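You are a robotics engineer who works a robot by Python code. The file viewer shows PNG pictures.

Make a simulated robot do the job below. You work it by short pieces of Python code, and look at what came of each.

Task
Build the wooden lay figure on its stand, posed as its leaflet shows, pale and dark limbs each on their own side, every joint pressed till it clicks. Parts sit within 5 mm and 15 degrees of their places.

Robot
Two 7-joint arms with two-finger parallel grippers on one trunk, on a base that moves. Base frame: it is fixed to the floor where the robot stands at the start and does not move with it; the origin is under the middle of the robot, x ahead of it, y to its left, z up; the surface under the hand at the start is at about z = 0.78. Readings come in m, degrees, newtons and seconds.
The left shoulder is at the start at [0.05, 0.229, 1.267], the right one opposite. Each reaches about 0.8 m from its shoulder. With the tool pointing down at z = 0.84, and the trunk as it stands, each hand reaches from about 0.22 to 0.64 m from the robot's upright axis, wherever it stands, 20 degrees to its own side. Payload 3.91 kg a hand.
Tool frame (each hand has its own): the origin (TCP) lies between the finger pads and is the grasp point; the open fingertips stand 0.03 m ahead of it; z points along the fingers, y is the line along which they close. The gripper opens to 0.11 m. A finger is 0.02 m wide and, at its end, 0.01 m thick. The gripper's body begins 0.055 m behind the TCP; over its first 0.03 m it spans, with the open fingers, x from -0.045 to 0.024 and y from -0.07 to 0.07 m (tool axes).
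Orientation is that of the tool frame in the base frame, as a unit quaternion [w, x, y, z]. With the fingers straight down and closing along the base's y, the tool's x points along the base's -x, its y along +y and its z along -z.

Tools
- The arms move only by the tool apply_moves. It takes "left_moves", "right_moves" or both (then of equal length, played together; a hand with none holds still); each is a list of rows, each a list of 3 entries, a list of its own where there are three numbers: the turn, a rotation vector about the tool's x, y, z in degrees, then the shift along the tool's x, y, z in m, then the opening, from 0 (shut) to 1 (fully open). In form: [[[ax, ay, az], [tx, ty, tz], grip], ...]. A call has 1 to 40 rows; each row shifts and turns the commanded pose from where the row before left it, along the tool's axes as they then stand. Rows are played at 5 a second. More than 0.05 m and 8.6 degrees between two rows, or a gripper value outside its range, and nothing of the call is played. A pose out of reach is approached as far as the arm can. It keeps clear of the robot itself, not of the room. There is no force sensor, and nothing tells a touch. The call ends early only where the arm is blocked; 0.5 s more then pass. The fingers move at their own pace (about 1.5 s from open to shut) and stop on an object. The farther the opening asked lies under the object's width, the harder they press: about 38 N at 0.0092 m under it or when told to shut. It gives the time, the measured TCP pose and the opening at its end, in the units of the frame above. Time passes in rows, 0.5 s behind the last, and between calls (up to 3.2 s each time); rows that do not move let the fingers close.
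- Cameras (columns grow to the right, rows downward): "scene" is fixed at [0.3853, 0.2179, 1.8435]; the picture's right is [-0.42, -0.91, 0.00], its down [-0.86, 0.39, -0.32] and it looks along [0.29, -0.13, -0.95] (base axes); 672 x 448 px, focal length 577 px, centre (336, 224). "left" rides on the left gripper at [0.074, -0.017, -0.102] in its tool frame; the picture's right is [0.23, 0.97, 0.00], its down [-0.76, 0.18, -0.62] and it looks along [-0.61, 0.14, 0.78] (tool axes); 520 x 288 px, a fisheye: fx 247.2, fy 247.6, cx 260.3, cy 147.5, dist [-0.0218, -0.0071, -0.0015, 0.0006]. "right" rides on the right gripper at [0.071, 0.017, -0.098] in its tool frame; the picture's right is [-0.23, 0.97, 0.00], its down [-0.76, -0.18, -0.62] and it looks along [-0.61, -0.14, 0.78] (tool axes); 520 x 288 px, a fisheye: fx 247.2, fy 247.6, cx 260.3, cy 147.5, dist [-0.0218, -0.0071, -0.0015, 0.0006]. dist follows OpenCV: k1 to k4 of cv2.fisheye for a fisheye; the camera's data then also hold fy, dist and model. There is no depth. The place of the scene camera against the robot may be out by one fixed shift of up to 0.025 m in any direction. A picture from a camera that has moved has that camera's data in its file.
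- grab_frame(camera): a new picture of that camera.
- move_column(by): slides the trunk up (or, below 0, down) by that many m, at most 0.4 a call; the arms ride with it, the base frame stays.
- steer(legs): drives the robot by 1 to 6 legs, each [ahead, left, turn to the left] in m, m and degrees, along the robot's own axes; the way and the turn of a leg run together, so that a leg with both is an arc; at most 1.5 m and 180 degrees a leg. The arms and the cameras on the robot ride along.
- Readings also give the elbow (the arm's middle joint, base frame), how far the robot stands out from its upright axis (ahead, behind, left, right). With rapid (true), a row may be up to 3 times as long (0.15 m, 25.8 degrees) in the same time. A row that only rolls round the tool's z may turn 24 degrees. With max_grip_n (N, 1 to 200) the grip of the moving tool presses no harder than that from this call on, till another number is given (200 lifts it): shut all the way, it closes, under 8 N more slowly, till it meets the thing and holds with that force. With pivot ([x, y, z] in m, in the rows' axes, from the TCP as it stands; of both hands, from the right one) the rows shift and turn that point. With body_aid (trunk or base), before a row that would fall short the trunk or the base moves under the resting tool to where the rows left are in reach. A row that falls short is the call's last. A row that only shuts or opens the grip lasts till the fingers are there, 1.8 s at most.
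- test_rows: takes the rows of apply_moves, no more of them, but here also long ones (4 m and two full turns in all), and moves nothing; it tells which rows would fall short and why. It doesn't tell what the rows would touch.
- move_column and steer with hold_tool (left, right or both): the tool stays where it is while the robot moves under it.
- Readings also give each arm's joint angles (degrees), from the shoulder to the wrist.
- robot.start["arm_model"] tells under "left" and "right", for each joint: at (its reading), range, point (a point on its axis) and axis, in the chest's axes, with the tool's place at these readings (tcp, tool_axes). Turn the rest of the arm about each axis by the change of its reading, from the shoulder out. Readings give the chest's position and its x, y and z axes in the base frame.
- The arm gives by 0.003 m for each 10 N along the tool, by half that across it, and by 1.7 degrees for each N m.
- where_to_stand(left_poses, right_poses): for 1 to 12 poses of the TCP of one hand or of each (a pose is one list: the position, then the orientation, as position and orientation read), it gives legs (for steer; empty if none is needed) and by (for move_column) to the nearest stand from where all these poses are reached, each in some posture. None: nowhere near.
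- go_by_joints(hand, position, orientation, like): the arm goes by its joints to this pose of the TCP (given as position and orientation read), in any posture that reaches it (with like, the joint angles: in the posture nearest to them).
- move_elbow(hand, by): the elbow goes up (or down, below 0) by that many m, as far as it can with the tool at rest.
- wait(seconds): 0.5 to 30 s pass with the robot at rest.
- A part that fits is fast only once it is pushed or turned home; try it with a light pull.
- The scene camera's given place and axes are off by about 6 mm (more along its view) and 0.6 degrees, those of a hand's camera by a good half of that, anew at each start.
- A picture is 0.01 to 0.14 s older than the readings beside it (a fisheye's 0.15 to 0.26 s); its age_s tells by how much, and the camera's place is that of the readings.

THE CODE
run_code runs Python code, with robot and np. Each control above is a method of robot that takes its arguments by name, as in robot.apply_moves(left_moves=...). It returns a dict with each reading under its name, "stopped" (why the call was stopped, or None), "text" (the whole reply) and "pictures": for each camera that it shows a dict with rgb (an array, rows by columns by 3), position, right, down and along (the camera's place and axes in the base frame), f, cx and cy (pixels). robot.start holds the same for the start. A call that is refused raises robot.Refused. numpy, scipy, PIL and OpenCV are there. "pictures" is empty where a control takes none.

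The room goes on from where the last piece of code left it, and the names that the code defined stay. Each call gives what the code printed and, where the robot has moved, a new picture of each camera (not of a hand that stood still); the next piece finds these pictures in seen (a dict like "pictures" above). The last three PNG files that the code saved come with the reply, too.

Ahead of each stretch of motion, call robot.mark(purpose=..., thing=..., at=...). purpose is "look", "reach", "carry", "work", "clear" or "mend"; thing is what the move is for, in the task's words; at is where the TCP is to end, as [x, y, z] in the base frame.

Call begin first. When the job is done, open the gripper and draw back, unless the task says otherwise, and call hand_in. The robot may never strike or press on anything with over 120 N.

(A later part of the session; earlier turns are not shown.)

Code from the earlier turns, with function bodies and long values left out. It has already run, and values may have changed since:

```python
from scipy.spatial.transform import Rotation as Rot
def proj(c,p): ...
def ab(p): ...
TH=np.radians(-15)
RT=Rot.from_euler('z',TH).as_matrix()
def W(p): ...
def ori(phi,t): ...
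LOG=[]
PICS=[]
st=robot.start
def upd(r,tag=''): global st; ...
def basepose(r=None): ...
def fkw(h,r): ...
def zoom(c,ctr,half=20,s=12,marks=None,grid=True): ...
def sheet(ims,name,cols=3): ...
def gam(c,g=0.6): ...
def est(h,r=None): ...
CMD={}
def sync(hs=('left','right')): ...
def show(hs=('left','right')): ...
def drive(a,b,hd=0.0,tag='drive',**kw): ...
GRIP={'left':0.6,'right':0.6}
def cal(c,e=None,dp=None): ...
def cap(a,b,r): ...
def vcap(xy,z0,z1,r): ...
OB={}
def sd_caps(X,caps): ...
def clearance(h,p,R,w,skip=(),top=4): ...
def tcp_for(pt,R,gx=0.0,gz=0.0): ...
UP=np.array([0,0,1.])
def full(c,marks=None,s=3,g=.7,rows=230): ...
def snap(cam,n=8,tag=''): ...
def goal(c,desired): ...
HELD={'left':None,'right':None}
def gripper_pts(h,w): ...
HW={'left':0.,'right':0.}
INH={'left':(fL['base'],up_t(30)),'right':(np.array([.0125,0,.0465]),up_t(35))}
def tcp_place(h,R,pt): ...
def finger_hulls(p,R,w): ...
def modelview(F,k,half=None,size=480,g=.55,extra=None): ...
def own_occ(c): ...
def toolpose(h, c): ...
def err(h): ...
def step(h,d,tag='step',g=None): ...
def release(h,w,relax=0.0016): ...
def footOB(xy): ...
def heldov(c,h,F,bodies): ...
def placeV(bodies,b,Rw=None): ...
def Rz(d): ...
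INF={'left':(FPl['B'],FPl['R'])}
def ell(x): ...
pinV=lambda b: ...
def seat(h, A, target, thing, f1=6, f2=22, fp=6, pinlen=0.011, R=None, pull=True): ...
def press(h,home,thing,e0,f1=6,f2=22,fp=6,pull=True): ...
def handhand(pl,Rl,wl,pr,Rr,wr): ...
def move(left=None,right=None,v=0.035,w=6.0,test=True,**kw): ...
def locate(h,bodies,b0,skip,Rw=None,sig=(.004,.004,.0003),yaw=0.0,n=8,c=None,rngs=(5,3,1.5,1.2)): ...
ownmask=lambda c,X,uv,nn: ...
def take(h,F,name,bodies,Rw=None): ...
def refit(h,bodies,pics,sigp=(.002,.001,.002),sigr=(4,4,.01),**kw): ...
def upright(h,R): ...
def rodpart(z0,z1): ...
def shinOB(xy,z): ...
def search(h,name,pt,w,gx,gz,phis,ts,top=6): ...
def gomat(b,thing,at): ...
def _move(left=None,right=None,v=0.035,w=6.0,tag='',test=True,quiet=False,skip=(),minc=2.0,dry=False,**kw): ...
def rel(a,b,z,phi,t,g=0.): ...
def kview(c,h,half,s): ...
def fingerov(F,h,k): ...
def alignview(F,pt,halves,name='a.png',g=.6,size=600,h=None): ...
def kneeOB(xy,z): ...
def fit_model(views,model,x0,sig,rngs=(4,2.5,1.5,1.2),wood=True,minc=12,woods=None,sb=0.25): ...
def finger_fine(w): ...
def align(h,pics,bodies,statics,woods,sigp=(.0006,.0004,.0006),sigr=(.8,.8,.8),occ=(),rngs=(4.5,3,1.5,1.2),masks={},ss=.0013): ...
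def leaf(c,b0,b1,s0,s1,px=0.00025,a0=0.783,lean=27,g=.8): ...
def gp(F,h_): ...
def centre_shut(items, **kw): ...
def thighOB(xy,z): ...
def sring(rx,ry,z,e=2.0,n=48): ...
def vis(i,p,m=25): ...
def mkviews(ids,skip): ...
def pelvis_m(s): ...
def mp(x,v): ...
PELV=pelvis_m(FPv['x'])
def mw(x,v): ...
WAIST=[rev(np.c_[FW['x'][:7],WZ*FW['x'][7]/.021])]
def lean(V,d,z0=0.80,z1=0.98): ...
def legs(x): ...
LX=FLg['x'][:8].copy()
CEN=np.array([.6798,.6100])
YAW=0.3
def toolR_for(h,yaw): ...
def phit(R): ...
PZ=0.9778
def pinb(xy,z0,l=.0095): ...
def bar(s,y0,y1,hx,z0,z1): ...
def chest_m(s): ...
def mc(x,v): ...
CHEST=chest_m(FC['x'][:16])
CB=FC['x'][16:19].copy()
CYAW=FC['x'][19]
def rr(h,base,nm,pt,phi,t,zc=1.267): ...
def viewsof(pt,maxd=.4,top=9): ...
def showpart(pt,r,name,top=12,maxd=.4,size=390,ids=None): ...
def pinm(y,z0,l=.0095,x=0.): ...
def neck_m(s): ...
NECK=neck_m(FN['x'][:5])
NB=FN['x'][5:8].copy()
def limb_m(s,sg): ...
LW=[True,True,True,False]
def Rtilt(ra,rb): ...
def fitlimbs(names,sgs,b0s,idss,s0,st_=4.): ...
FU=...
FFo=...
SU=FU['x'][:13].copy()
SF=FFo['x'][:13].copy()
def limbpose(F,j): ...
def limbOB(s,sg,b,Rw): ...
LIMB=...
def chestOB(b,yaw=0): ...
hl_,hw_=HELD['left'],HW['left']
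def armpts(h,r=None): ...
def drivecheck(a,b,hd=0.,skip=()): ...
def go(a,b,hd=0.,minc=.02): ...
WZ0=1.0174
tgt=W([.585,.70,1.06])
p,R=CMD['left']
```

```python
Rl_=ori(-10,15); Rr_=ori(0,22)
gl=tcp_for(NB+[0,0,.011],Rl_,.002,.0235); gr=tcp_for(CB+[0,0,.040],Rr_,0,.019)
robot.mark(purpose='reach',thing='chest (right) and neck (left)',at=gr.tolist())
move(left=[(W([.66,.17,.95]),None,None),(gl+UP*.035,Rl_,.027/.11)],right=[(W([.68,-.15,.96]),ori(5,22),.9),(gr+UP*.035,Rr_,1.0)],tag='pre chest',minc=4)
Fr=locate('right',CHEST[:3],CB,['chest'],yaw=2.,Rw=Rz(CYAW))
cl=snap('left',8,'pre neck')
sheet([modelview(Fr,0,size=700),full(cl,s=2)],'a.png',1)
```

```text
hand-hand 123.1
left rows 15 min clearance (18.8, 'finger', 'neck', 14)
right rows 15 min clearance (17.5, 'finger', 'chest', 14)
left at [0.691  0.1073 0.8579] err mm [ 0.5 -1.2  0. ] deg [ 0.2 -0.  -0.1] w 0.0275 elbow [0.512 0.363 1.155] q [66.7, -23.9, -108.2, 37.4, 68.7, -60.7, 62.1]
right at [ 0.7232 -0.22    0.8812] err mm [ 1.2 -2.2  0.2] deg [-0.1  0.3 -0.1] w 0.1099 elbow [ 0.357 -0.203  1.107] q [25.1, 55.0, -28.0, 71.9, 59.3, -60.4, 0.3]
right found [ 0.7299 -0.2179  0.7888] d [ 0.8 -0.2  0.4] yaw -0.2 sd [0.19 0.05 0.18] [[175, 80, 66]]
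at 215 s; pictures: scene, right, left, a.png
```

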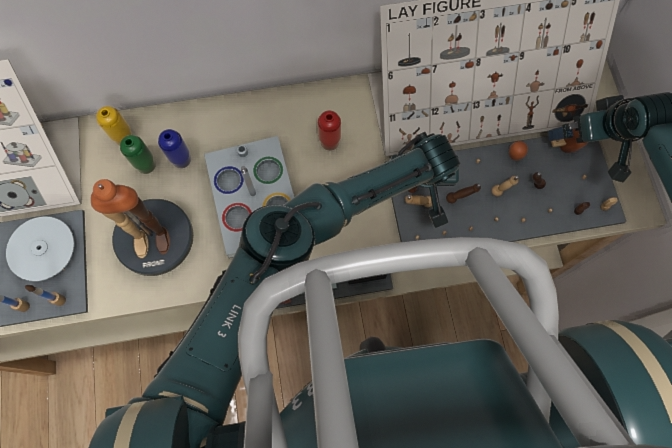

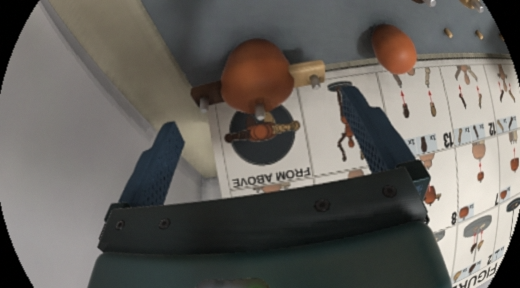

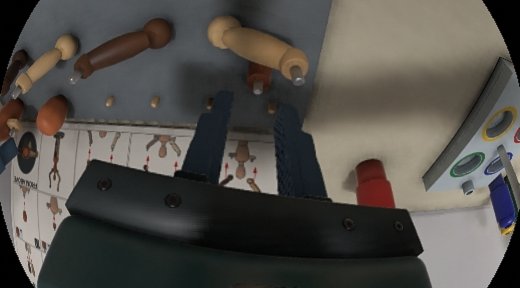

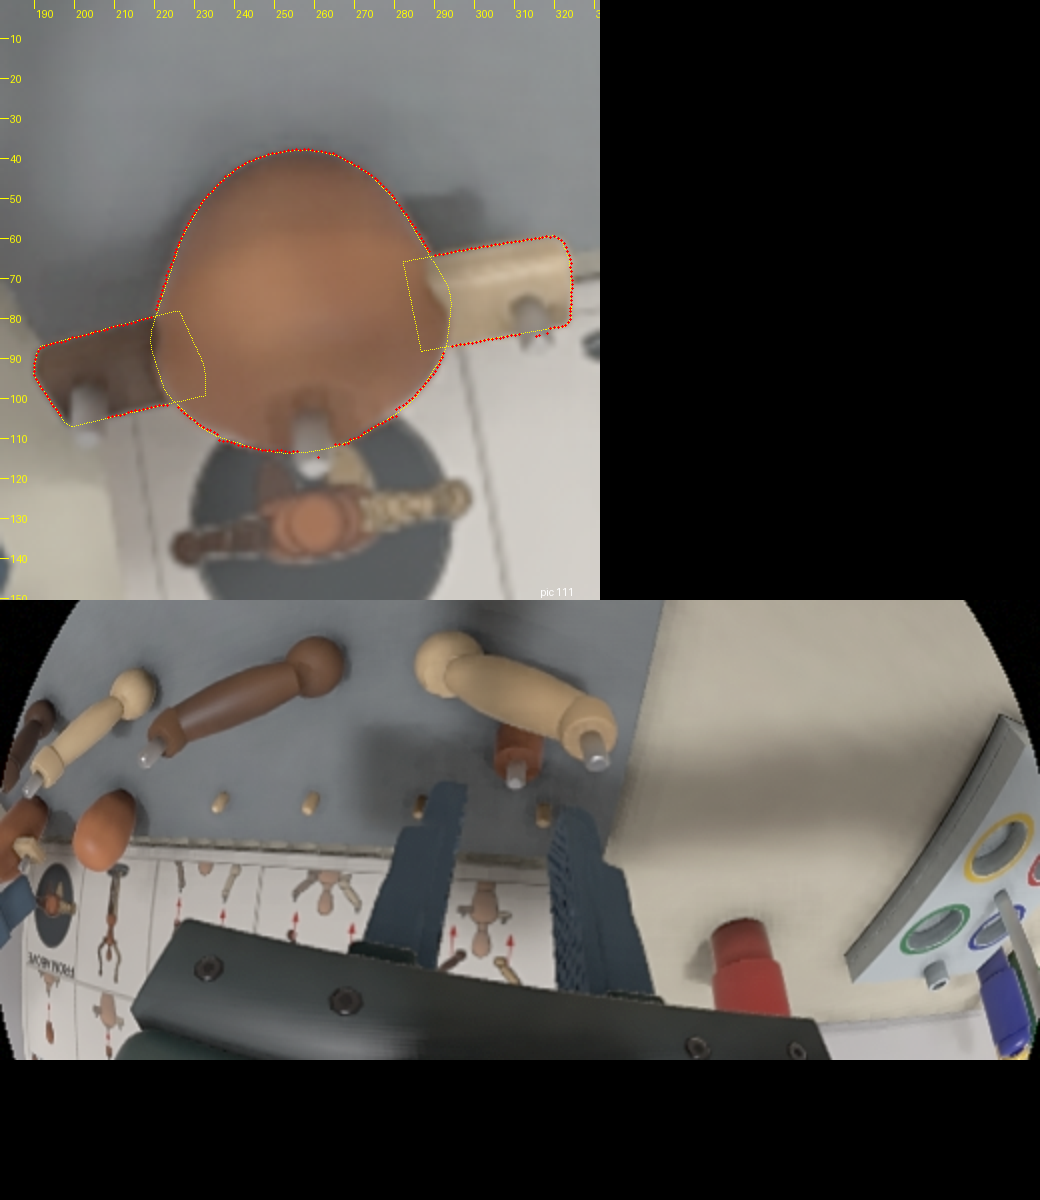

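```python
def limbV(n,d=np.zeros(3)):
    s,sg,b,Rw=LIMB[n]; return placeV(limb_m(s,sg),b+d,Rw)
def locneck(c):
    F=fit_model([dict(c=cal(c),occ=own_occ(c),skip=['neck','pupper'])],lambda x,v:placeV(NECK,NB+x[:3]+x[3:6])+limbV('pupper',x[:3]),np.zeros(6),[.003,.003,.0008,.0006,.0006,.0002],(5,3,1.5,1.2),woods=[True,False]+LW)
    F['b']=NB+F['x'][:3]+F['x'][3:6]; F['c']=c; F['Rw']=np.eye(3); print('neck',F['b'],np.round(F['x']*1000,1),F['cnt']); return F
Fl=locneck(cl)
modelview(Fl,0,size=700).save('a.png')
leaf(Fr['c'],0.12,-.30,0,.11,px=.00027).save('b.png')
g1=goal(cl,tcp_for(Fl['b']+[0,0,.011],Rl_,.002,.0235)); g2=goal(Fr['c'],tcp_for(Fr['b']+[0,0,.040],Rr_,0,.019))
move(left=[(g1+UP*.02,None,None),(g1,None,None)],right=[(g2+UP*.02,None,None),(g2,None,None)],v=.01,dry=True)
```

```text
neck [0.6942 0.1069 0.7899] [-0.6  0.4  1.2  0.2 -1.3  0. ] [[60, 6, 77, 83, 50, 19]]
hand-hand 187.1
left rows 5 min clearance (5.4, 'finger', 'neck', 3)
right rows 5 min clearance (3.9, 'finger', 'chest', 3)
TEST left hand would fall short: row 2, 3, 4, 5 (row 2: the arm would meet the robot's body; short by 0.007 m and 0.0 degrees; the last pose is in reach with the trunk moved by -0.1 m; with body_aid the robot looks for a place from which the rows are in reach)
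at 215 s; pictures: scene, a.png, b.png
```

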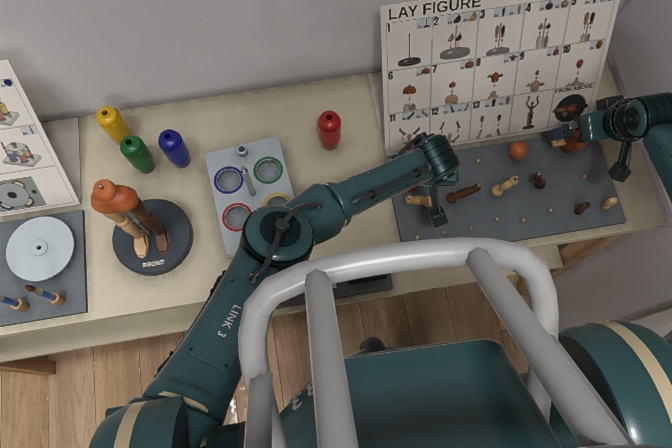

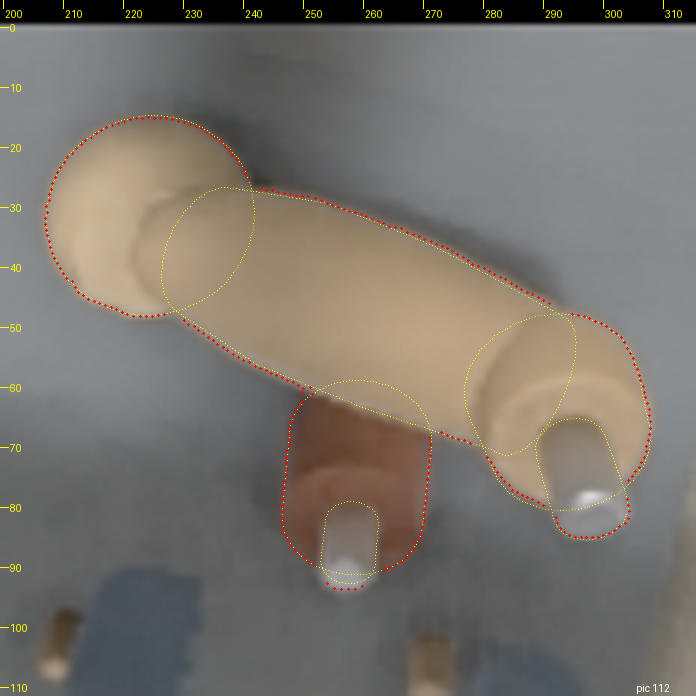

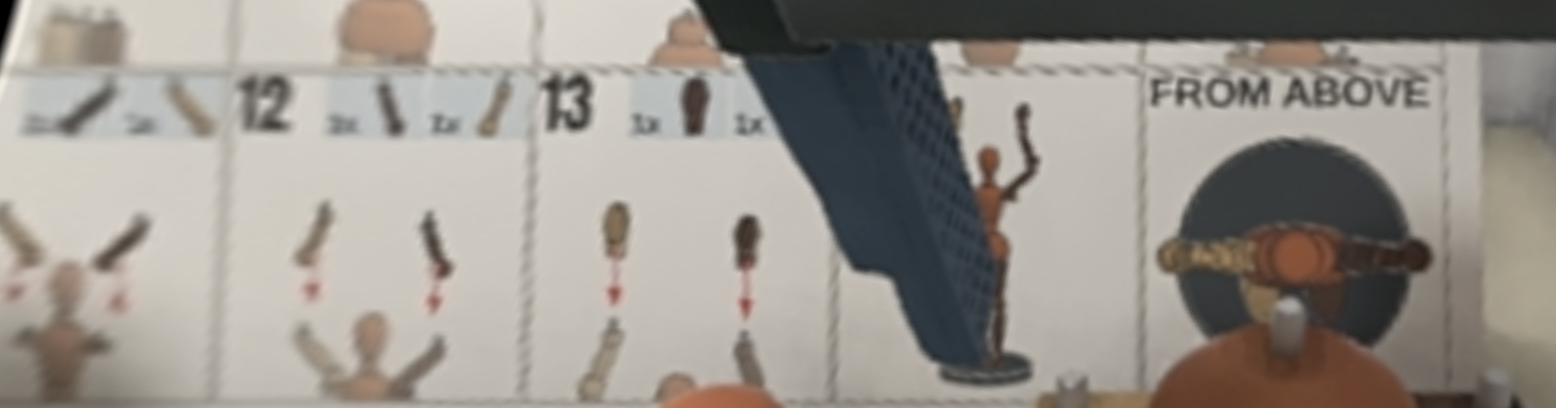

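```python
print('left d',ab(g1-CMD['left'][0]),'right d',ab(g2-CMD['right'][0]))
for h,w_ in (('left',.027),('right',.11)):
    p,R=est(h); print(h,[clearance(h,p-UP*d,R,w_,[],2) for d in (.015,.025,.032)])
robot.mark(purpose='reach',thing='chest (right) and neck (left)',at=g2.tolist())
z_=st['chest position'][2]
upd(robot.move_column(by=-0.031),'column'); print(st['chest position'][2]-z_); sync(); show(['left','right'])
Fr=locate('right',CHEST[:3],Fr['b'],['chest'],yaw=2.,Rw=Rz(CYAW))
cl=snap('left',8,'at neck'); Fl=locneck(cl)
sheet([modelview(Fr,0,size=700),modelview(Fl,0,size=700)],'a.png',2)
for F_,hh in ((Fl,.011),(Fr,.040)):
    c=F_['c']; print(c['R'].T@(W(F_['b']+[0,0,hh])-c['tcp']))
```

```text
left d [-0.0006  0.0005 -0.0333] right d [ 0.0002  0.0021 -0.0347]
left [[(9.5, 'finger', 'neck'), (15.8, 'finger', 'pupper')], [(5.1, 'finger', 'neck'), (13.3, 'finger', 'pupper')], [(4.8, 'finger', 'neck'), (6.8, 'finger', 'table')]]
right [[(5.9, 'finger', 'chest'), (31.9, 'finger', 'head')], [(3.7, 'finger', 'chest'), (29.8, 'finger', 'head')], [(3.7, 'finger', 'chest'), (29.5, 'finger', 'head')]]
-0.031100000000000128
left at [0.6909 0.1078 0.8277] err mm [0. 0. 0.] deg [0. 0. 0.] w 0.0275 elbow [0.511 0.364 1.119] q [65.9, -23.5, -106.1, 37.7, 66.3, -61.5, 61.9]
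right at [ 0.7212 -0.2206  0.8502] err mm [0. 0. 0.] deg [0. 0. 0.] w 0.1099 elbow [ 0.356 -0.202  1.078] q [25.1, 55.1, -28.1, 71.9, 59.3, -60.2, 0.3]
right found [ 0.7283 -0.2169  0.7896] d [-1.7  1.   0.7] yaw -0.1 sd [0.19 0.04 0.14] [[195, 85, 72]]
neck [0.6934 0.1074 0.791 ] [-1.1  0.8  2.2 -0.1 -1.1  0. ] [[48, 13, 94, 103, 44, 6]]
[ 0.004  -0.0004  0.0253]
[0.001  0.0035 0.0214]
at 216 s; pictures: scene, right, left, a.png
```

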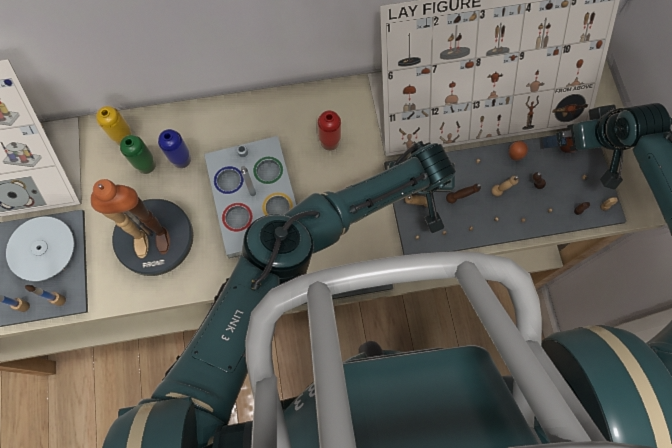

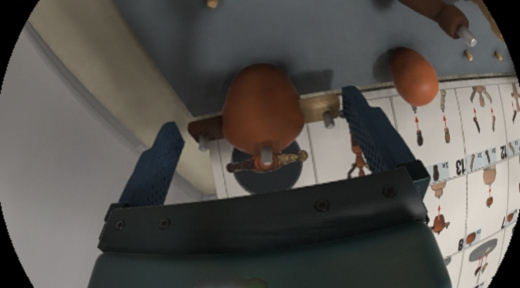

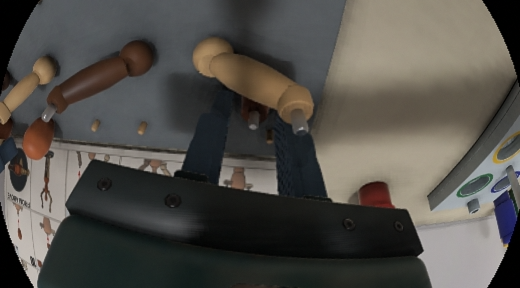

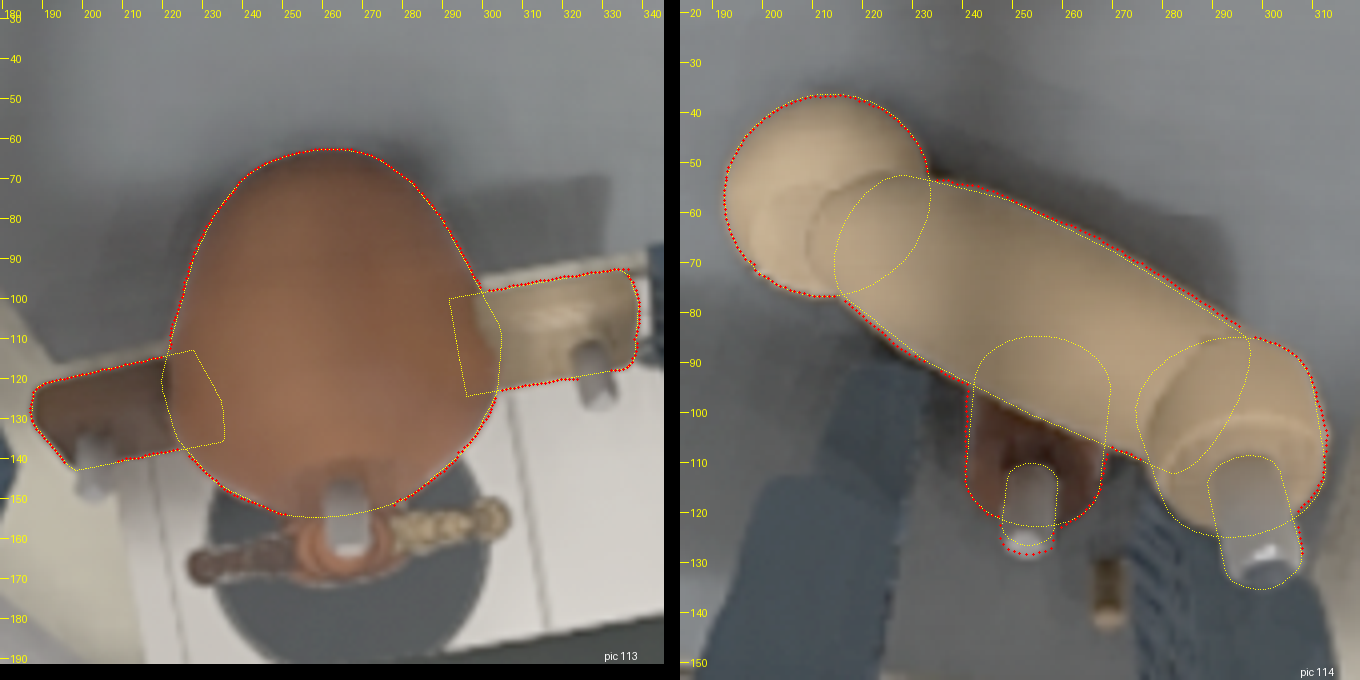

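```python
def grasp3(items,**kw):
    # items: {hand:(F,local grasp point,name,bodies,(gx,gz))}
    args={}; sh={}
    for h,(F,hh,name,bodies,(gx,gz)) in items.items():
        c=F['c']; v=c['R'].T@(W(F['b']+F['Rw']@np.array(hh if np.ndim(hh) else [0,0,hh]))-c['tcp'])-[gx,0,gz]; print(h,'shift',v); assert np.abs(v).max()<.005
        sh[h]=v; args[h+'_moves']=[[[0,0,0],v.tolist(),GRIP[h]],[[0,0,0],[0,0,0],0.0]]
    t=robot.test_rows(**args)
    if 'would fall short' in t['text']: print(t['text']); raise RuntimeError('short')
    upd(robot.apply_moves(**args,**kw),'shut')
    for h,(F,hh,name,bodies,_) in items.items():
        p,R=CMD[h]; CMD[h]=(p+R@sh[h],R); GRIP[h]=0.; take(h,F,name,bodies); INF[h]=(INF[h][0]-sh[h],INF[h][1]); INH[h]=(INF[h][0],INF[h][1][:,2]); HELD[h]=HELD[h]-sh[h]
    show(list(items))
grasp3({'left':(Fl,.011,'neck',NECK,(.003,.024)),'right':(Fr,.040,'chest',CHEST,(0,.0195))})
cr=snap('right',8,'chest held'); cl=snap('left',8,'neck held')
FR=refit('right',CHEST[:3],[cr],sigr=(2,2,2))
sheet([modelview(FR,0,size=700),zoom(gam(cl,.6),(255,112),40,8)],'a.png',2)
```

```text
left shift [ 0.001  -0.0004  0.0013]
right shift [0.001  0.0035 0.0019]
left at [0.6887 0.107  0.8253] err mm [-1.5 -0.6 -0.8] deg [-0.  0.  0.] w 0.0147 elbow [0.508 0.364 1.121] q [65.6, -23.5, -106.2, 37.6, 66.1, -61.3, 62.0]
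right at [ 0.7211 -0.2165  0.8471] err mm [-0.   0.6 -1. ] deg [0.  0.1 0. ] w 0.0948 elbow [ 0.355 -0.205  1.076] q [24.7, 54.9, -28.3, 72.4, 58.9, -60.0, 1.0]
right B [ 0.0144 -0.0001  0.0557] +- [0.39 0.12 0.66] rot [-0.5 -1.2 -0.6] +- [0.2 0.2 0.2] n [298] view shifts [0. 0. 0.]
   up [-0.0211  0.0099  0.9997]
at 218 s; pictures: scene, right, left, a.png
```

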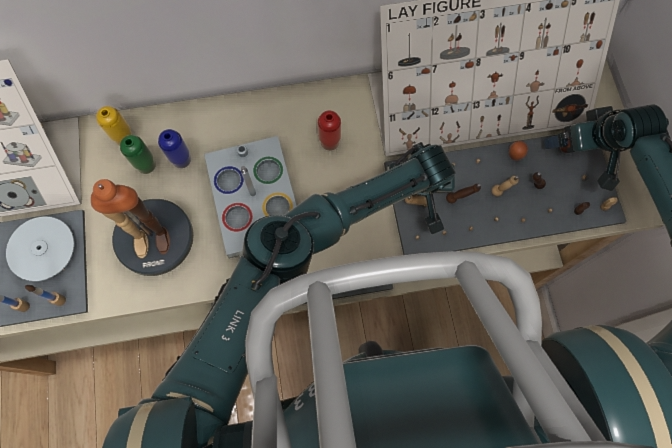

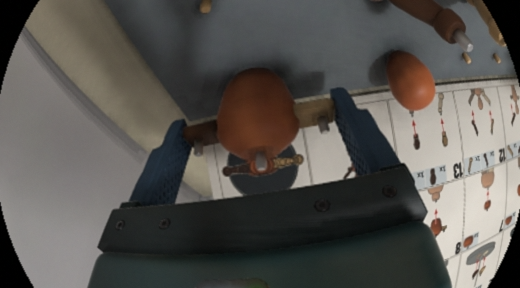

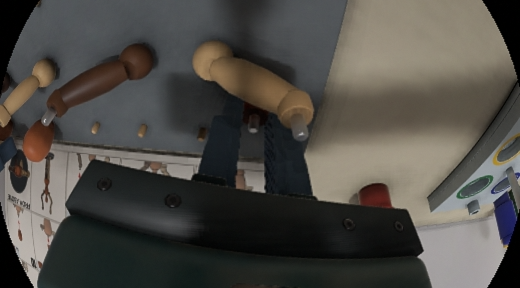

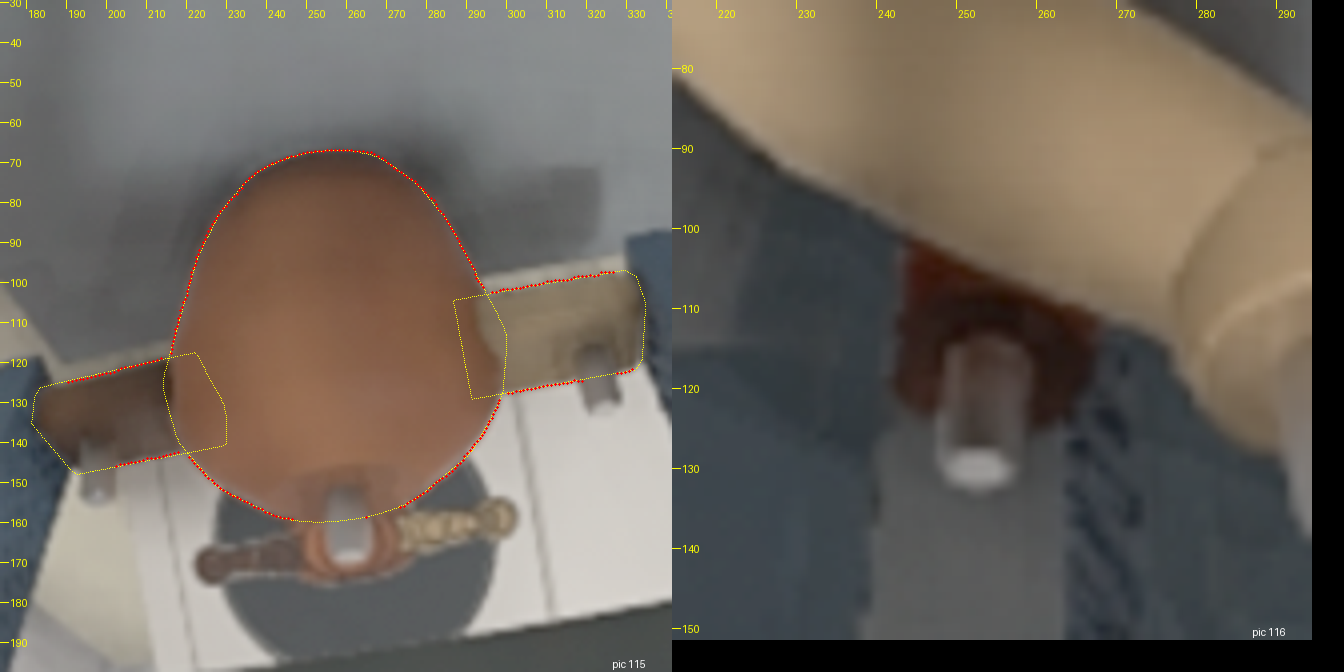

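```python
def fakecam(h,p,R):
    c=dict([d for d in PICS if d['cam']==h][-1]); c0=cal(c,dp=np.zeros(6)); M=R@c['R'].T
    d=dict(c0); d['position']=p+M@(c0['position']-c['tcp'])
    for k in ('right','down','along'): d[k]=M@c0[k]
    return d
def seeat(h,p,R,pts):
    c=fakecam(h,p,R); return np.round(ab(c['position']),3),np.round(proj(c,np.array([W(q) for q in pts]))).tolist()
CZ0=WZ0+.0205
site=[[*CEN,CZ0-.02],[*CEN,CZ0],[*CEN,CZ0+.02],[*CEN,CZ0+.06]]
Rr_=CMD['right'][1]; hvR=tcp_place('right',Rr_,[*CEN,CZ0+.019])
for pl,phi,t in [([.69,.76,1.10],-45,25),([.68,.76,1.12],-45,22),([.66,.76,1.12],-35,25),([.66,.77,1.13],-35,22),([.64,.76,1.13],-30,22)]:
    print(pl,phi,t,seeat('left',W(pl),ori(phi,t),site),handhand(W(pl),ori(phi,t),.015,hvR,Rr_,.095)); rr('left',(.16,.61,0),'view',pl,phi,t,1.236)
rr('right',(.16,.61,0),'put',ab(hvR),0,22,1.236)
```

```text
[0.69, 0.76, 1.1] -45 25 (array([0.6  , 0.83 , 1.163]), [[142.0, 95.0], [136.0, 110.0], [129.0, 126.0], [117.0, 163.0]]) 39.1
left (0.16, 0.61, 0) view -45 25 err 0.0 margin 42.0 J6 [ 89.  45. -82.  99.  86. -73.   9.] [0.44 1.05 1.23]
[0.68, 0.76, 1.12] -45 22 (array([0.592, 0.828, 1.189]), [[154.0, 92.0], [148.0, 106.0], [142.0, 121.0], [130.0, 154.0]]) 41.8
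left (0.16, 0.61, 0) view -45 22 err 0.0 margin 39.0 J6 [ 94.  45. -85.  99.  90. -76.  10.] [0.44 1.04 1.25]
[0.66, 0.76, 1.12] -35 25 (array([0.559, 0.814, 1.183]), [[150.0, 83.0], [144.0, 97.0], [138.0, 112.0], [125.0, 146.0]]) 37.4
left (0.16, 0.61, 0) view -35 25 err 0.0 margin 36.0 J4 [ 94.  48. -85. 108.  84. -75.  27.] [0.43 1.06 1.25]
[0.66, 0.77, 1.13] -35 22 (array([0.562, 0.822, 1.199]), [[146.0, 85.0], [140.0, 98.0], [134.0, 112.0], [122.0, 144.0]]) 45.8
left (0.16, 0.61, 0) view -35 22 err 0.0 margin 38.0 J6 [ 97.  48. -86. 106.  88. -77.  24.] [0.43 1.06 1.27]
[0.64, 0.76, 1.13] -30 22 (array([0.537, 0.803, 1.199]), [[154.0, 87.0], [148.0, 100.0], [142.0, 114.0], [130.0, 146.0]]) 33.7
left (0.16, 0.61, 0) view -30 22 err 0.0 margin 33.0 J4 [ 99.  48. -88. 111.  87. -78.  35.] [0.43 1.06 1.27]
right (0.16, 0.61, 0) put 0 22 err 0.0 margin 34.0 J6 [104.  14. -97.  91.  82. -81.  78.] [0.51 0.33 1.31]
at 218 s; pictures: none, as the robot has not moved
```

```python
INF['right']=(INF['right'][0],Rr_.T@RT@Rz(0.1)) if False else INF['right']
pl,Rl_=CMD['left']; pr,Rr_=CMD['right']
robot.mark(purpose='carry',thing='chest (right) and neck (left)',at=hvR.tolist())
move(left=[(pl+UP*.02,None,None),(pl+UP*.07+W([0,.005,0]),None,None),(W([.69,.22,1.02]),ori(-22,20),None),rel(.50,.15,1.12,-35,25)],
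     right=[(pr+UP*.02,None,None),(pr+UP*.07,None,None),(W([.67,-.08,1.04]),None,None),(rel(.45,-.10,1.125,0,22)[0],None,None)],tag='carry chest',skip=['pegs'],minc=1.5)
go(.16,.61)
cl=snap('left',8,'carry chest'); cr=snap('right',8,'carry chest')
```

```text
hand-hand 133.5
left rows 19 min clearance (11.2, 'part', 'table', 0)
right rows 19 min clearance (11.9, 'part', 'table', 0)
left at [0.7096 0.4252 1.1177] err mm [-0.1  0.2 -2.3] deg [ 0.1  0.4 -0. ] w 0.0147 elbow [0.477 0.72  1.26 ] q [95.4, 48.1, -87.6, 108.5, 84.7, -72.8, 26.9]
right at [0.6597 0.1743 1.1239] err mm [-0.4 -0.7 -1.1] deg [-0.   0.1 -0. ] w 0.0948 elbow [ 0.53  -0.104  1.213] q [82.9, 32.7, -70.7, 115.7, 69.2, -102.8, 76.7]
drive check {'left': (0.034, 'waist', np.float64(0.55)), 'right': (0.0807, 'waist', np.float64(1.0))}
base [0.1576 0.6123 1.2423] 0.4343230793951683 [0.3118, 0.5513, -14.5] [0.531, 0.295, 0.508, 0.447]
at 225 s; pictures: scene, right, left
```

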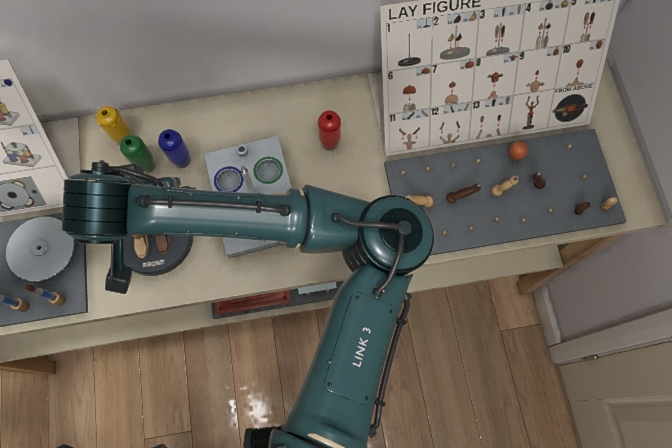

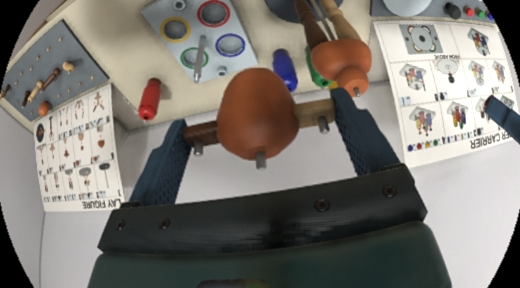

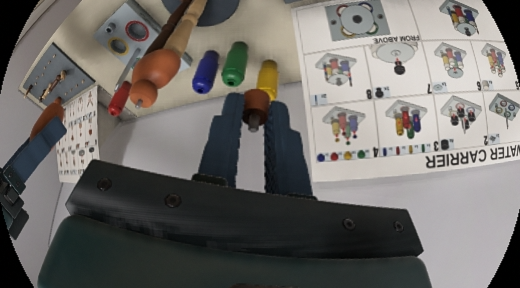

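```python
Rr_=ori(0,22); hvR=tcp_place('right',Rr_,[*CEN,CZ0+.019])
robot.mark(purpose='carry',thing='chest',at=hvR.tolist())
move(right=[(hvR+W([-.012,-.02,.008]),Rr_,None),(hvR,Rr_,None)],tag='hover chest',minc=3)
cl=snap('left',8,'hover chest'); cr=snap('right',8,'hover chest')
STAT3=legs(LX)[2:8]+placeV(PELV,[*CEN,PZ],Rz(YAW))+placeV(WAIST,[*CEN,WZ0])+[pinb(CEN,CZ0)]; SW3=[True]*8+[False]
A=align('right',[cr,cl],CHEST[:3],STAT3,SW3,sigp=(.001,.0005,.001),sigr=(1,1.5,1))
alignview(A,[*CEN,CZ0+.02],[80,55],size=700)
```

```text
hand-hand 44.2
right rows 4 min clearance (11.8, 'part', 'waist', 3)
right at [0.6725 0.6104 1.1138] err mm [ 0.2  0.3 -0.1] deg [-0.1 -0.1  0.1] w 0.0948 elbow [0.515 0.327 1.227] q [87.7, 14.3, -77.6, 91.2, 66.4, -96.2, 73.3]
right part at [0.6806 0.6106 1.0565] up [-0.003  -0.0011  1.    ] yaw 0.1 | dB [0.1 0.1 0.6] [0.4 1.3 0.3] shifts [-0.   0.5 -0.1  1.3  1.4 -0.1  0.1  0.3  0.5] sd [0.24 0.08 0.34] [[174, 60, 44, 0, 0, 0, 0, 23, 0, 114, 34, 0, 0, 0, 0, 0], [76, 0, 0, 0, 0, 40, 8, 26, 33, 85, 43, 3, 26, 0, 58, 2]]
at 227 s; pictures: scene, right, a.png
```

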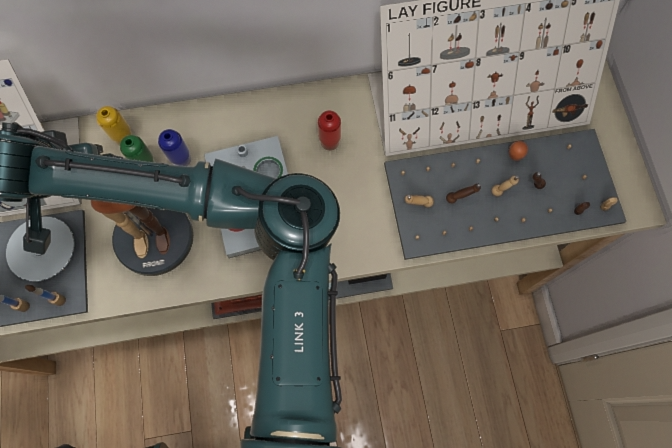

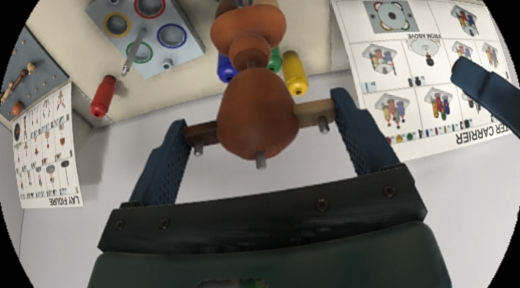

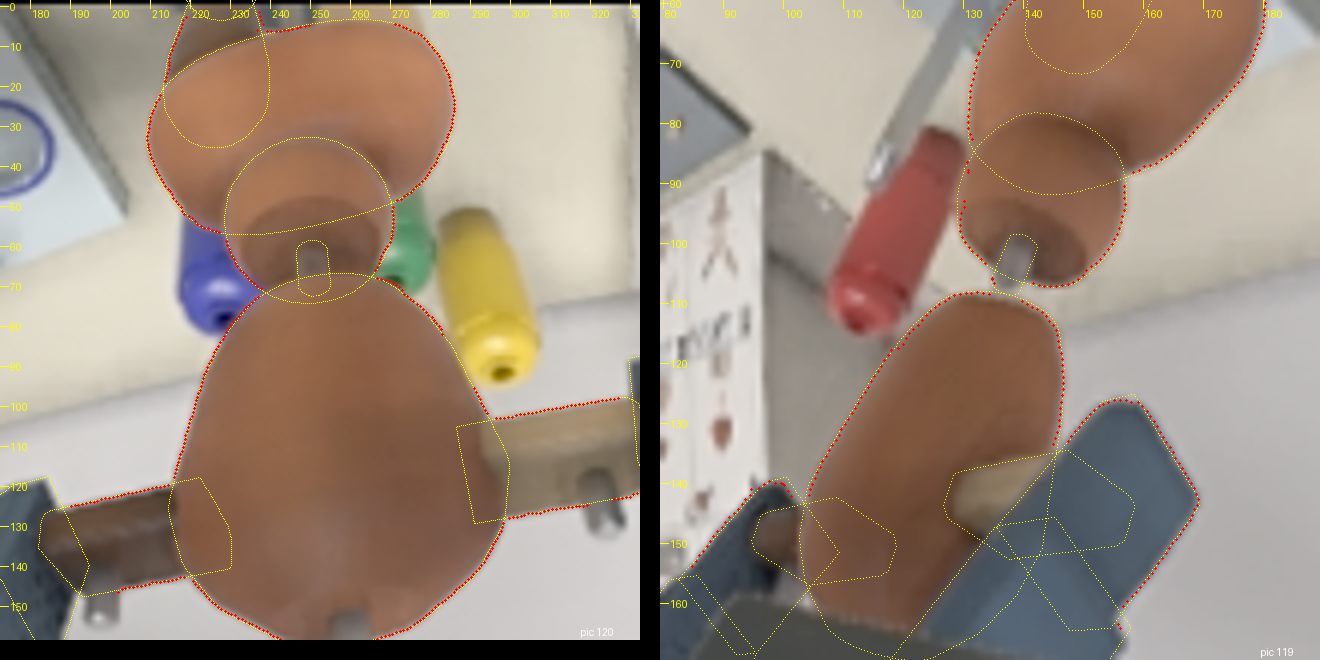

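```python
r=seat('right',A,[*CEN,CZ0],'chest',f1=0,f2=22,fp=9); print(r)
cl=snap('left',8,'chest in'); cr=snap('right',8,'chest in')
A2=align('right',[cr,cl],CHEST[:3],STAT3[:-1],SW3[:-1],sigp=(.001,.0005,.001),sigr=(1,1.5,1))
alignview(A2,[*CEN,CZ0+.02],[80,55],size=700)
```

```text
inserted: err change [ 0.5 -1.2  0.4]
touch cmd z 1.0963 z 1.0978 err [ 0.2 -0.5  1.5] w 0.0948
press cmd z 1.0891 z 1.0947 err [-0.1 -0.6  5.6] w 0.0948
travel 3.1 force 20.5 z below planned home 0.4
pull cmd z 1.0974 z 1.095 err [ 1.4 -1.3 -2.4] w 0.0948
rise in pull 0.3 of 2.5
(np.float64(0.003085966545903318), np.float64(0.00028965307829098563))
right part at [0.6799 0.61   1.0375] up [0.0066 0.0017 1.    ] yaw 0.2 | dB [ 0.3  0.  -0.3] [0.1 0.2 0.1] shifts [ 0.3  2.   0.2 -0.6  1.2  0.   0.6  0.2  0.4] sd [0.26 0.08 0.36] [[147, 48, 44, 0, 0, 0, 10, 33, 0, 145, 12, 0, 0, 0, 0], [28, 0, 0, 0, 0, 41, 8, 26, 29, 85, 25, 25, 9, 55, 28]]
at 230 s; pictures: scene, right, a.png
```

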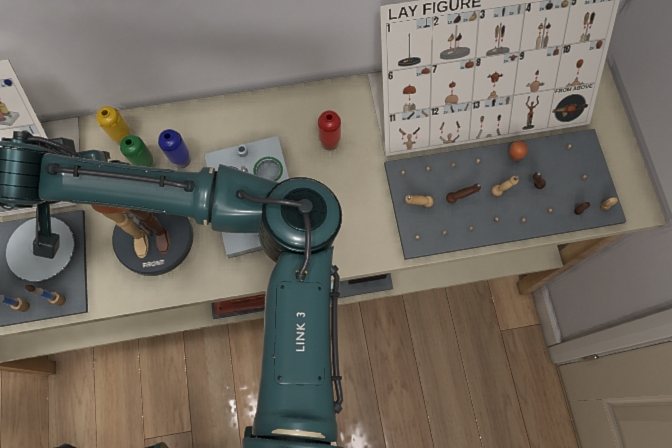

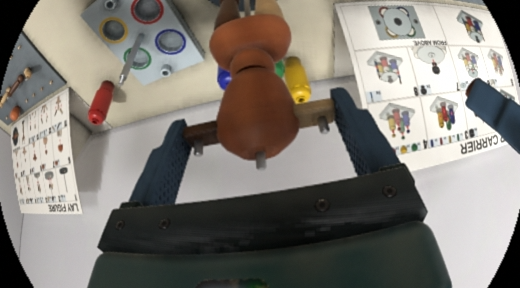

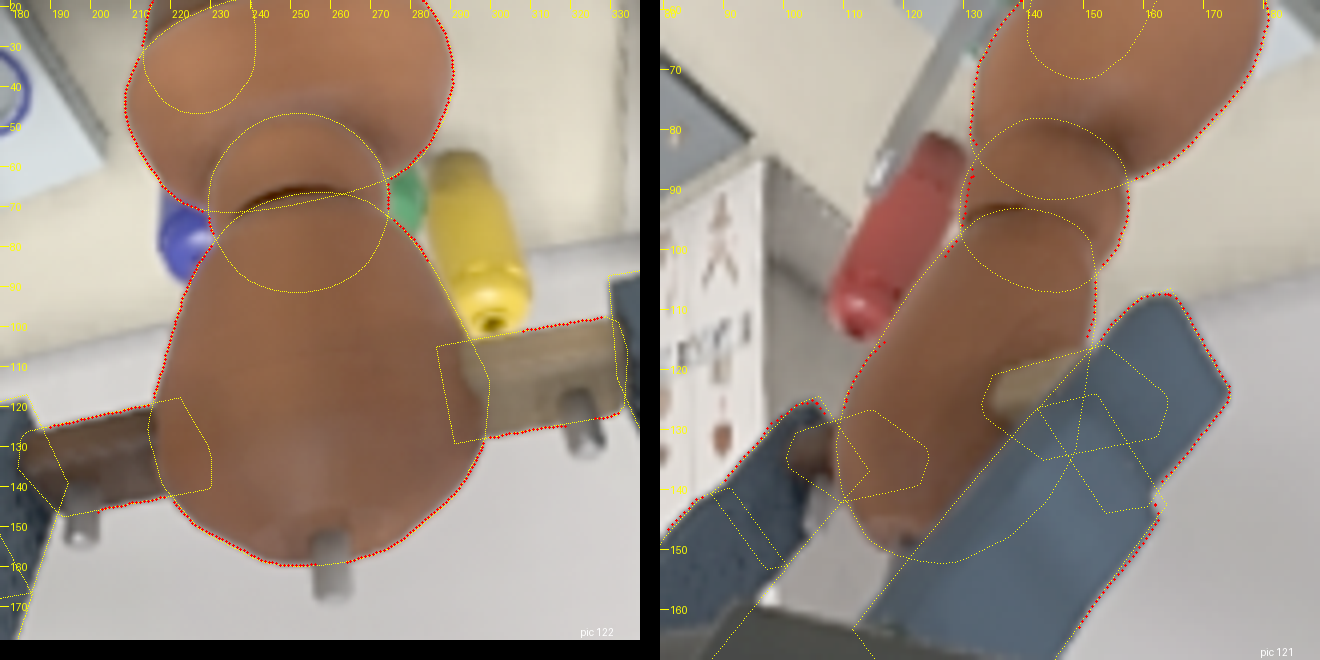

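```python
CZ0=1.0377; NZ0=CZ0+.0602
OB['chest']=chestOB([*CEN,CZ0],.2)
def inhand2(h,bodies,woods,pics,sigp=(.0015,.0005,.0015),sigr=(2,2,.01)):
    B0,R0=INF[h]; views=[]
    for k,c in enumerate(pics):
        p,R=toolpose(h,c); w=LOG[c['log']][1][h+'_grip_width']; occ=finger_hulls(p,R,w)
        if c['cam']!=h: occ=occ+own_occ(c)
        views.append(dict(c=cal(c),p=p,R=R,k=k,own=c['cam']==h,occ=occ))
    def m(x,v):
        Rp=R0@Rot.from_rotvec(np.radians(x[3:6])).as_matrix(); d=0 if v['own'] else x[6+3*v['k']:9+3*v['k']]
        return [(V@Rp.T+x[:3])@v['R'].T+v['p']+d for V in bodies]
    F=fit_model(views,m,np.r_[B0,0,0,0,np.zeros(3*len(pics))],np.r_[sigp,sigr,[.0015]*(3*len(pics))],(4,2.5,1.5,1.2),woods=woods)
    F['B']=F['x'][:3]; F['R']=R0@Rot.from_rotvec(np.radians(F['x'][3:6])).as_matrix()
    print(h,'B',F['B'],'dB',np.round((F['B']-B0)*1000,1),'+-',np.round(F['sd'][:3]*1000,2),'rot',np.round(F['x'][3:6],1),'+-',np.round(F['sd'][3:6],1),F['cnt']); return F
def accept(h,F,bodies):
    INF[h]=(F['B'],F['R']); INH[h]=(F['B'],F['R'][:,2]); HELD[h]=np.vstack([V@F['R'].T+F['B'] for V in bodies])
NECK=neck_m([.0087,.0083,.0079,.0166,.0095])
Fn=inhand2('left',NECK,[True,False],[cl]); modelview(Fn,0,half=35,size=700).save('a.png')
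site=[[*CEN,NZ0-.04],[*CEN,NZ0],[*CEN,NZ0+.02],[*CEN,NZ0+.04]]
Rl_=upright('left',ori(-60,15)); hv=tcp_place('left',Rl_,[*CEN,NZ0+.019])
for pl,phi,t in [([.60,.47,1.17],20,25),([.62,.47,1.18],25,22),([.60,.48,1.19],15,25),([.62,.47,1.17],25,28)]:
    print(pl,phi,t,seeat('right',W(pl),ori(phi,t),site),handhand(hv,Rl_,.015,W(pl),ori(phi,t),.06)); rr('right',(.16,.61,0),'view',pl,phi,t,1.24)
rr('left',(.16,.61,0),'put',ab(hv),-60,15,1.24)
```

```text
left B [ 0.0053 -0.0001  0.0349] dB [-0.6 -0.   0.3] +- [0.56 0.27 1.07] rot [ 0.1  1.2 -0. ] +- [0.7 1.1 0. ] [[21, 19]]
[0.6, 0.47, 1.17] 20 25 (array([0.481, 0.449, 1.235]), [[354.0, 91.0], [364.0, 119.0], [369.0, 134.0], [374.0, 150.0]]) 67.4
right (0.16, 0.61, 0) view 20 25 err 0.0 margin 23.0 J4 [108.  48. -90. 121.  87. -80.  54.] [0.42 0.16 1.31]
[0.62, 0.47, 1.18] 25 22 (array([0.507, 0.44 , 1.251]), [[351.0, 88.0], [361.0, 114.0], [366.0, 128.0], [372.0, 144.0]]) 55.8
right (0.16, 0.61, 0) view 25 22 err 0.0 margin 31.0 J4 [109.  46. -90. 113.  92. -81.  43.] [0.43 0.17 1.31]
[0.6, 0.48, 1.19] 15 25 (array([0.48 , 0.469, 1.255]), [[350.0, 73.0], [360.0, 98.0], [366.0, 113.0], [371.0, 128.0]]) 49.6
right (0.16, 0.61, 0) view 15 25 err 0.0 margin 25.0 J4 [113.  45. -92. 119.  90. -82.  60.] [0.43 0.18 1.33]
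[0.62, 0.47, 1.17] 25 28 (array([0.501, 0.437, 1.228]), [[351.0, 80.0], [362.0, 108.0], [367.0, 124.0], [372.0, 141.0]]) 60.3
right (0.16, 0.61, 0) view 25 28 err 0.0 margin 26.0 J4 [104.  49. -87. 118.  85. -78.  46.] [0.42 0.16 1.29]
left (0.16, 0.61, 0) put -60 15 err 0.0 margin 34.0 J6 [101.  18. -89.  81.  99. -81.   4.] [0.51 0.91 1.3 ]
at 230 s; pictures: a.png
```

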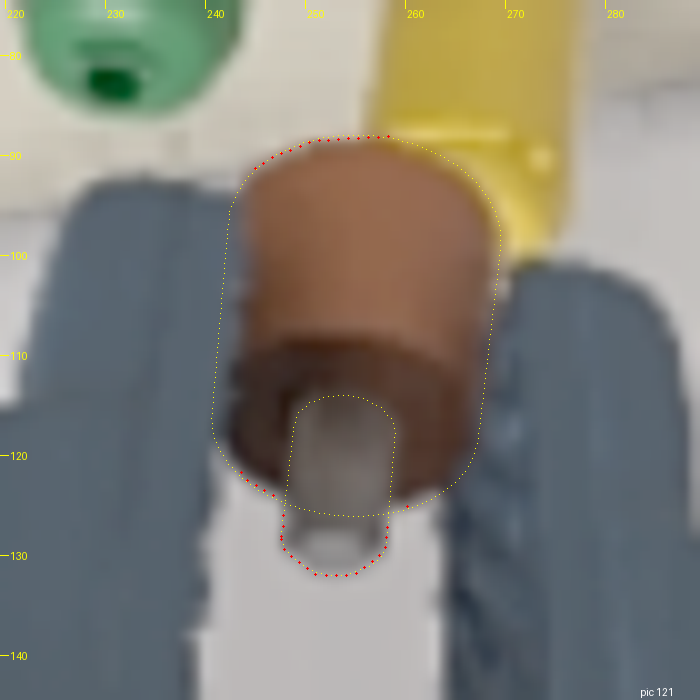

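```python
tgt=W([.61,.47,1.175]); robot.mark(purpose='clear',thing='chest',at=tgt.tolist())
release('right',.11,.0024)
p,R=CMD['right']
move(right=[(p+W([-.012,0,.025]),None,None),(p+W([-.05,-.015,.05]),None,None),(tgt,ori(22,25),.55)],tag='clear R',minc=3)
Rl_=upright('left',ori(-60,15)); hv=tcp_place('left',Rl_,[*CEN,NZ0+.019])
robot.mark(purpose='carry',thing='neck',at=hv.tolist())
move(left=[(W([.665,.68,1.158]),ori(-50,18),None),(hv,Rl_,None)],tag='hover neck',minc=3)
cl=snap('left',8,'hover neck'); cr=snap('right',8,'hover neck')
STAT4=placeV(PELV,[*CEN,PZ],Rz(YAW))+placeV(WAIST,[*CEN,WZ0])+placeV(CHEST,[*CEN,CZ0],Rz(.2)); SW4=[True]*5+[False]*3
A=align('left',[cl,cr],NECK[:1],STAT4,SW4,sigp=(.0008,.0004,.0008),sigr=(1,1,.01))
alignview(A,[*CEN,NZ0+.005],[70,45],size=700)
```

```text
released 0.1099 [ 0.3 -1.6  1. ]
hand-hand 35.5
right rows 8 min clearance (6.0, 'finger', 'chest', 0)
right at [0.6116 0.4692 1.1755] err mm [ 1.6 -0.8  0.5] deg [-0.1  0.3  0.1] w 0.0605 elbow [0.441 0.177 1.238] q [88.3, 45.7, -66.0, 117.6, 80.7, -94.5, 47.6]
hand-hand 65.8
left rows 6 min clearance (11.6, 'part', 'chest', 5)
left at [0.6782 0.6123 1.1506] err mm [ 0.1 -0.5 -1.3] deg [-0.4 -0.2  0.1] w 0.0147 elbow [0.504 0.916 1.288] q [99.0, 16.7, -85.2, 80.3, 96.0, -83.2, 4.1]
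left part at [0.6803 0.6098 1.115 ] up [0.0001 0.0091 1.    ] yaw -49.8 | dB [-0.5  0.  -0.1] [-0.3  0.   0. ] shifts [ 0.1  0.3 -0.4  1.4  2.3 -1.6  0.2  0.  -0.3] sd [0.13 0.15 0.31] [[13, 70, 0, 80, 66, 33, 0, 0, 5, 0, 0, 0, 0], [13, 106, 14, 76, 27, 21, 9, 11, 7, 33, 31, 29, 8]]
at 236 s; pictures: scene, right, left, a.png
```

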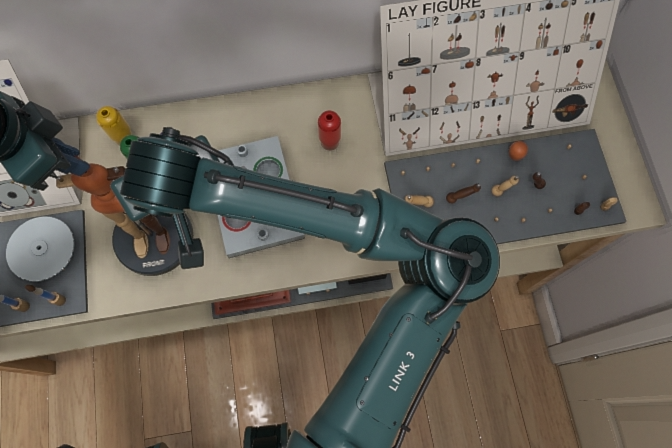

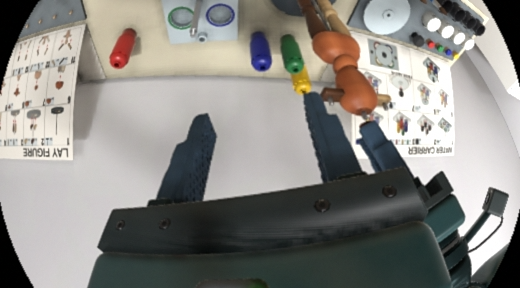

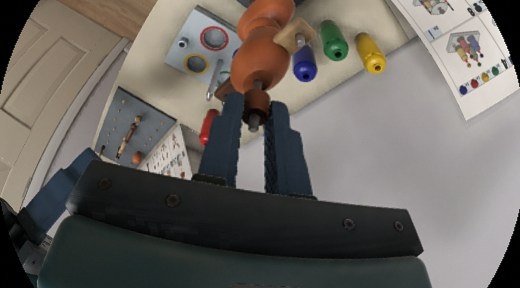

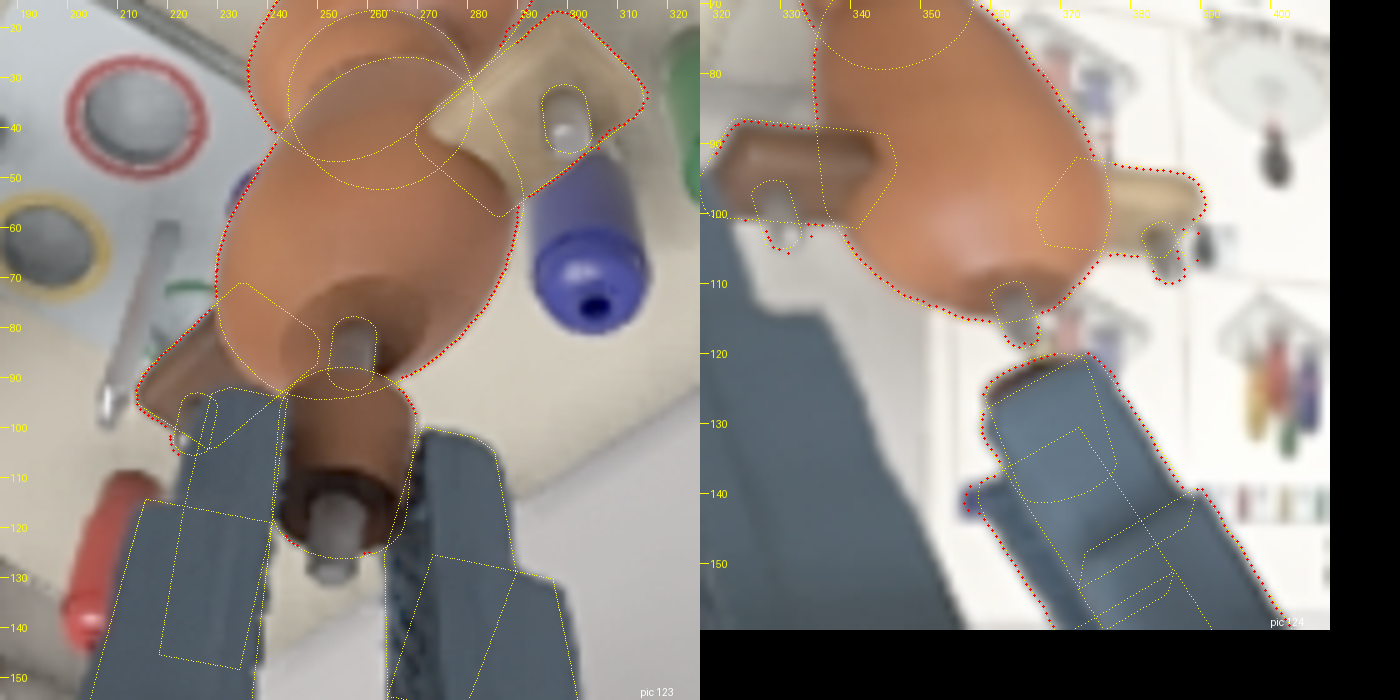

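```python
r=seat('left',A,[*CEN,NZ0],'neck',f1=0,f2=22,fp=9); print(r)
cl=snap('left',8,'neck in'); cr=snap('right',8,'neck in')
A2=align('left',[cl,cr],NECK,STAT4[:5]+STAT4[6:],SW4[:5]+SW4[6:],sigp=(.0008,.0004,.0008),sigr=(1,1,.01))
alignview(A2,[*CEN,NZ0+.005],[70,45],size=700)
```

```text
inserted: err change [0.1 0.8 1.4]
touch cmd z 1.1357 z 1.1354 err [ 0.5 -0.6 -0.4] w 0.0147
press cmd z 1.1284 z 1.133 err [0.2 0.7 4.6] w 0.0147
travel 2.4 force 20.3 z below planned home 0.5
pull cmd z 1.1369 z 1.1337 err [ 1.1  0.5 -3.1] w 0.0146
rise in pull 0.8 of 2.6
(np.float64(0.0023796858237941088), np.float64(0.0007565062372687503))
left part at [0.6795 0.6107 1.0987] up [0.0097 0.0047 0.9999] yaw -49.9 | dB [ 0.1 -0.   0.1] [ 0. -0. -0.] shifts [-0.9 -0.3 -0.3 -0.3  1.3 -0.1  0.3 -0.  -0.4] sd [0.14 0.16 0.34] [[6, 0, 102, 0, 73, 72, 30, 0, 0, 0, 0, 0, 0], [0, 0, 106, 13, 60, 26, 22, 11, 10, 23, 27, 28, 14]]
at 239 s; pictures: scene, left, a.png
```

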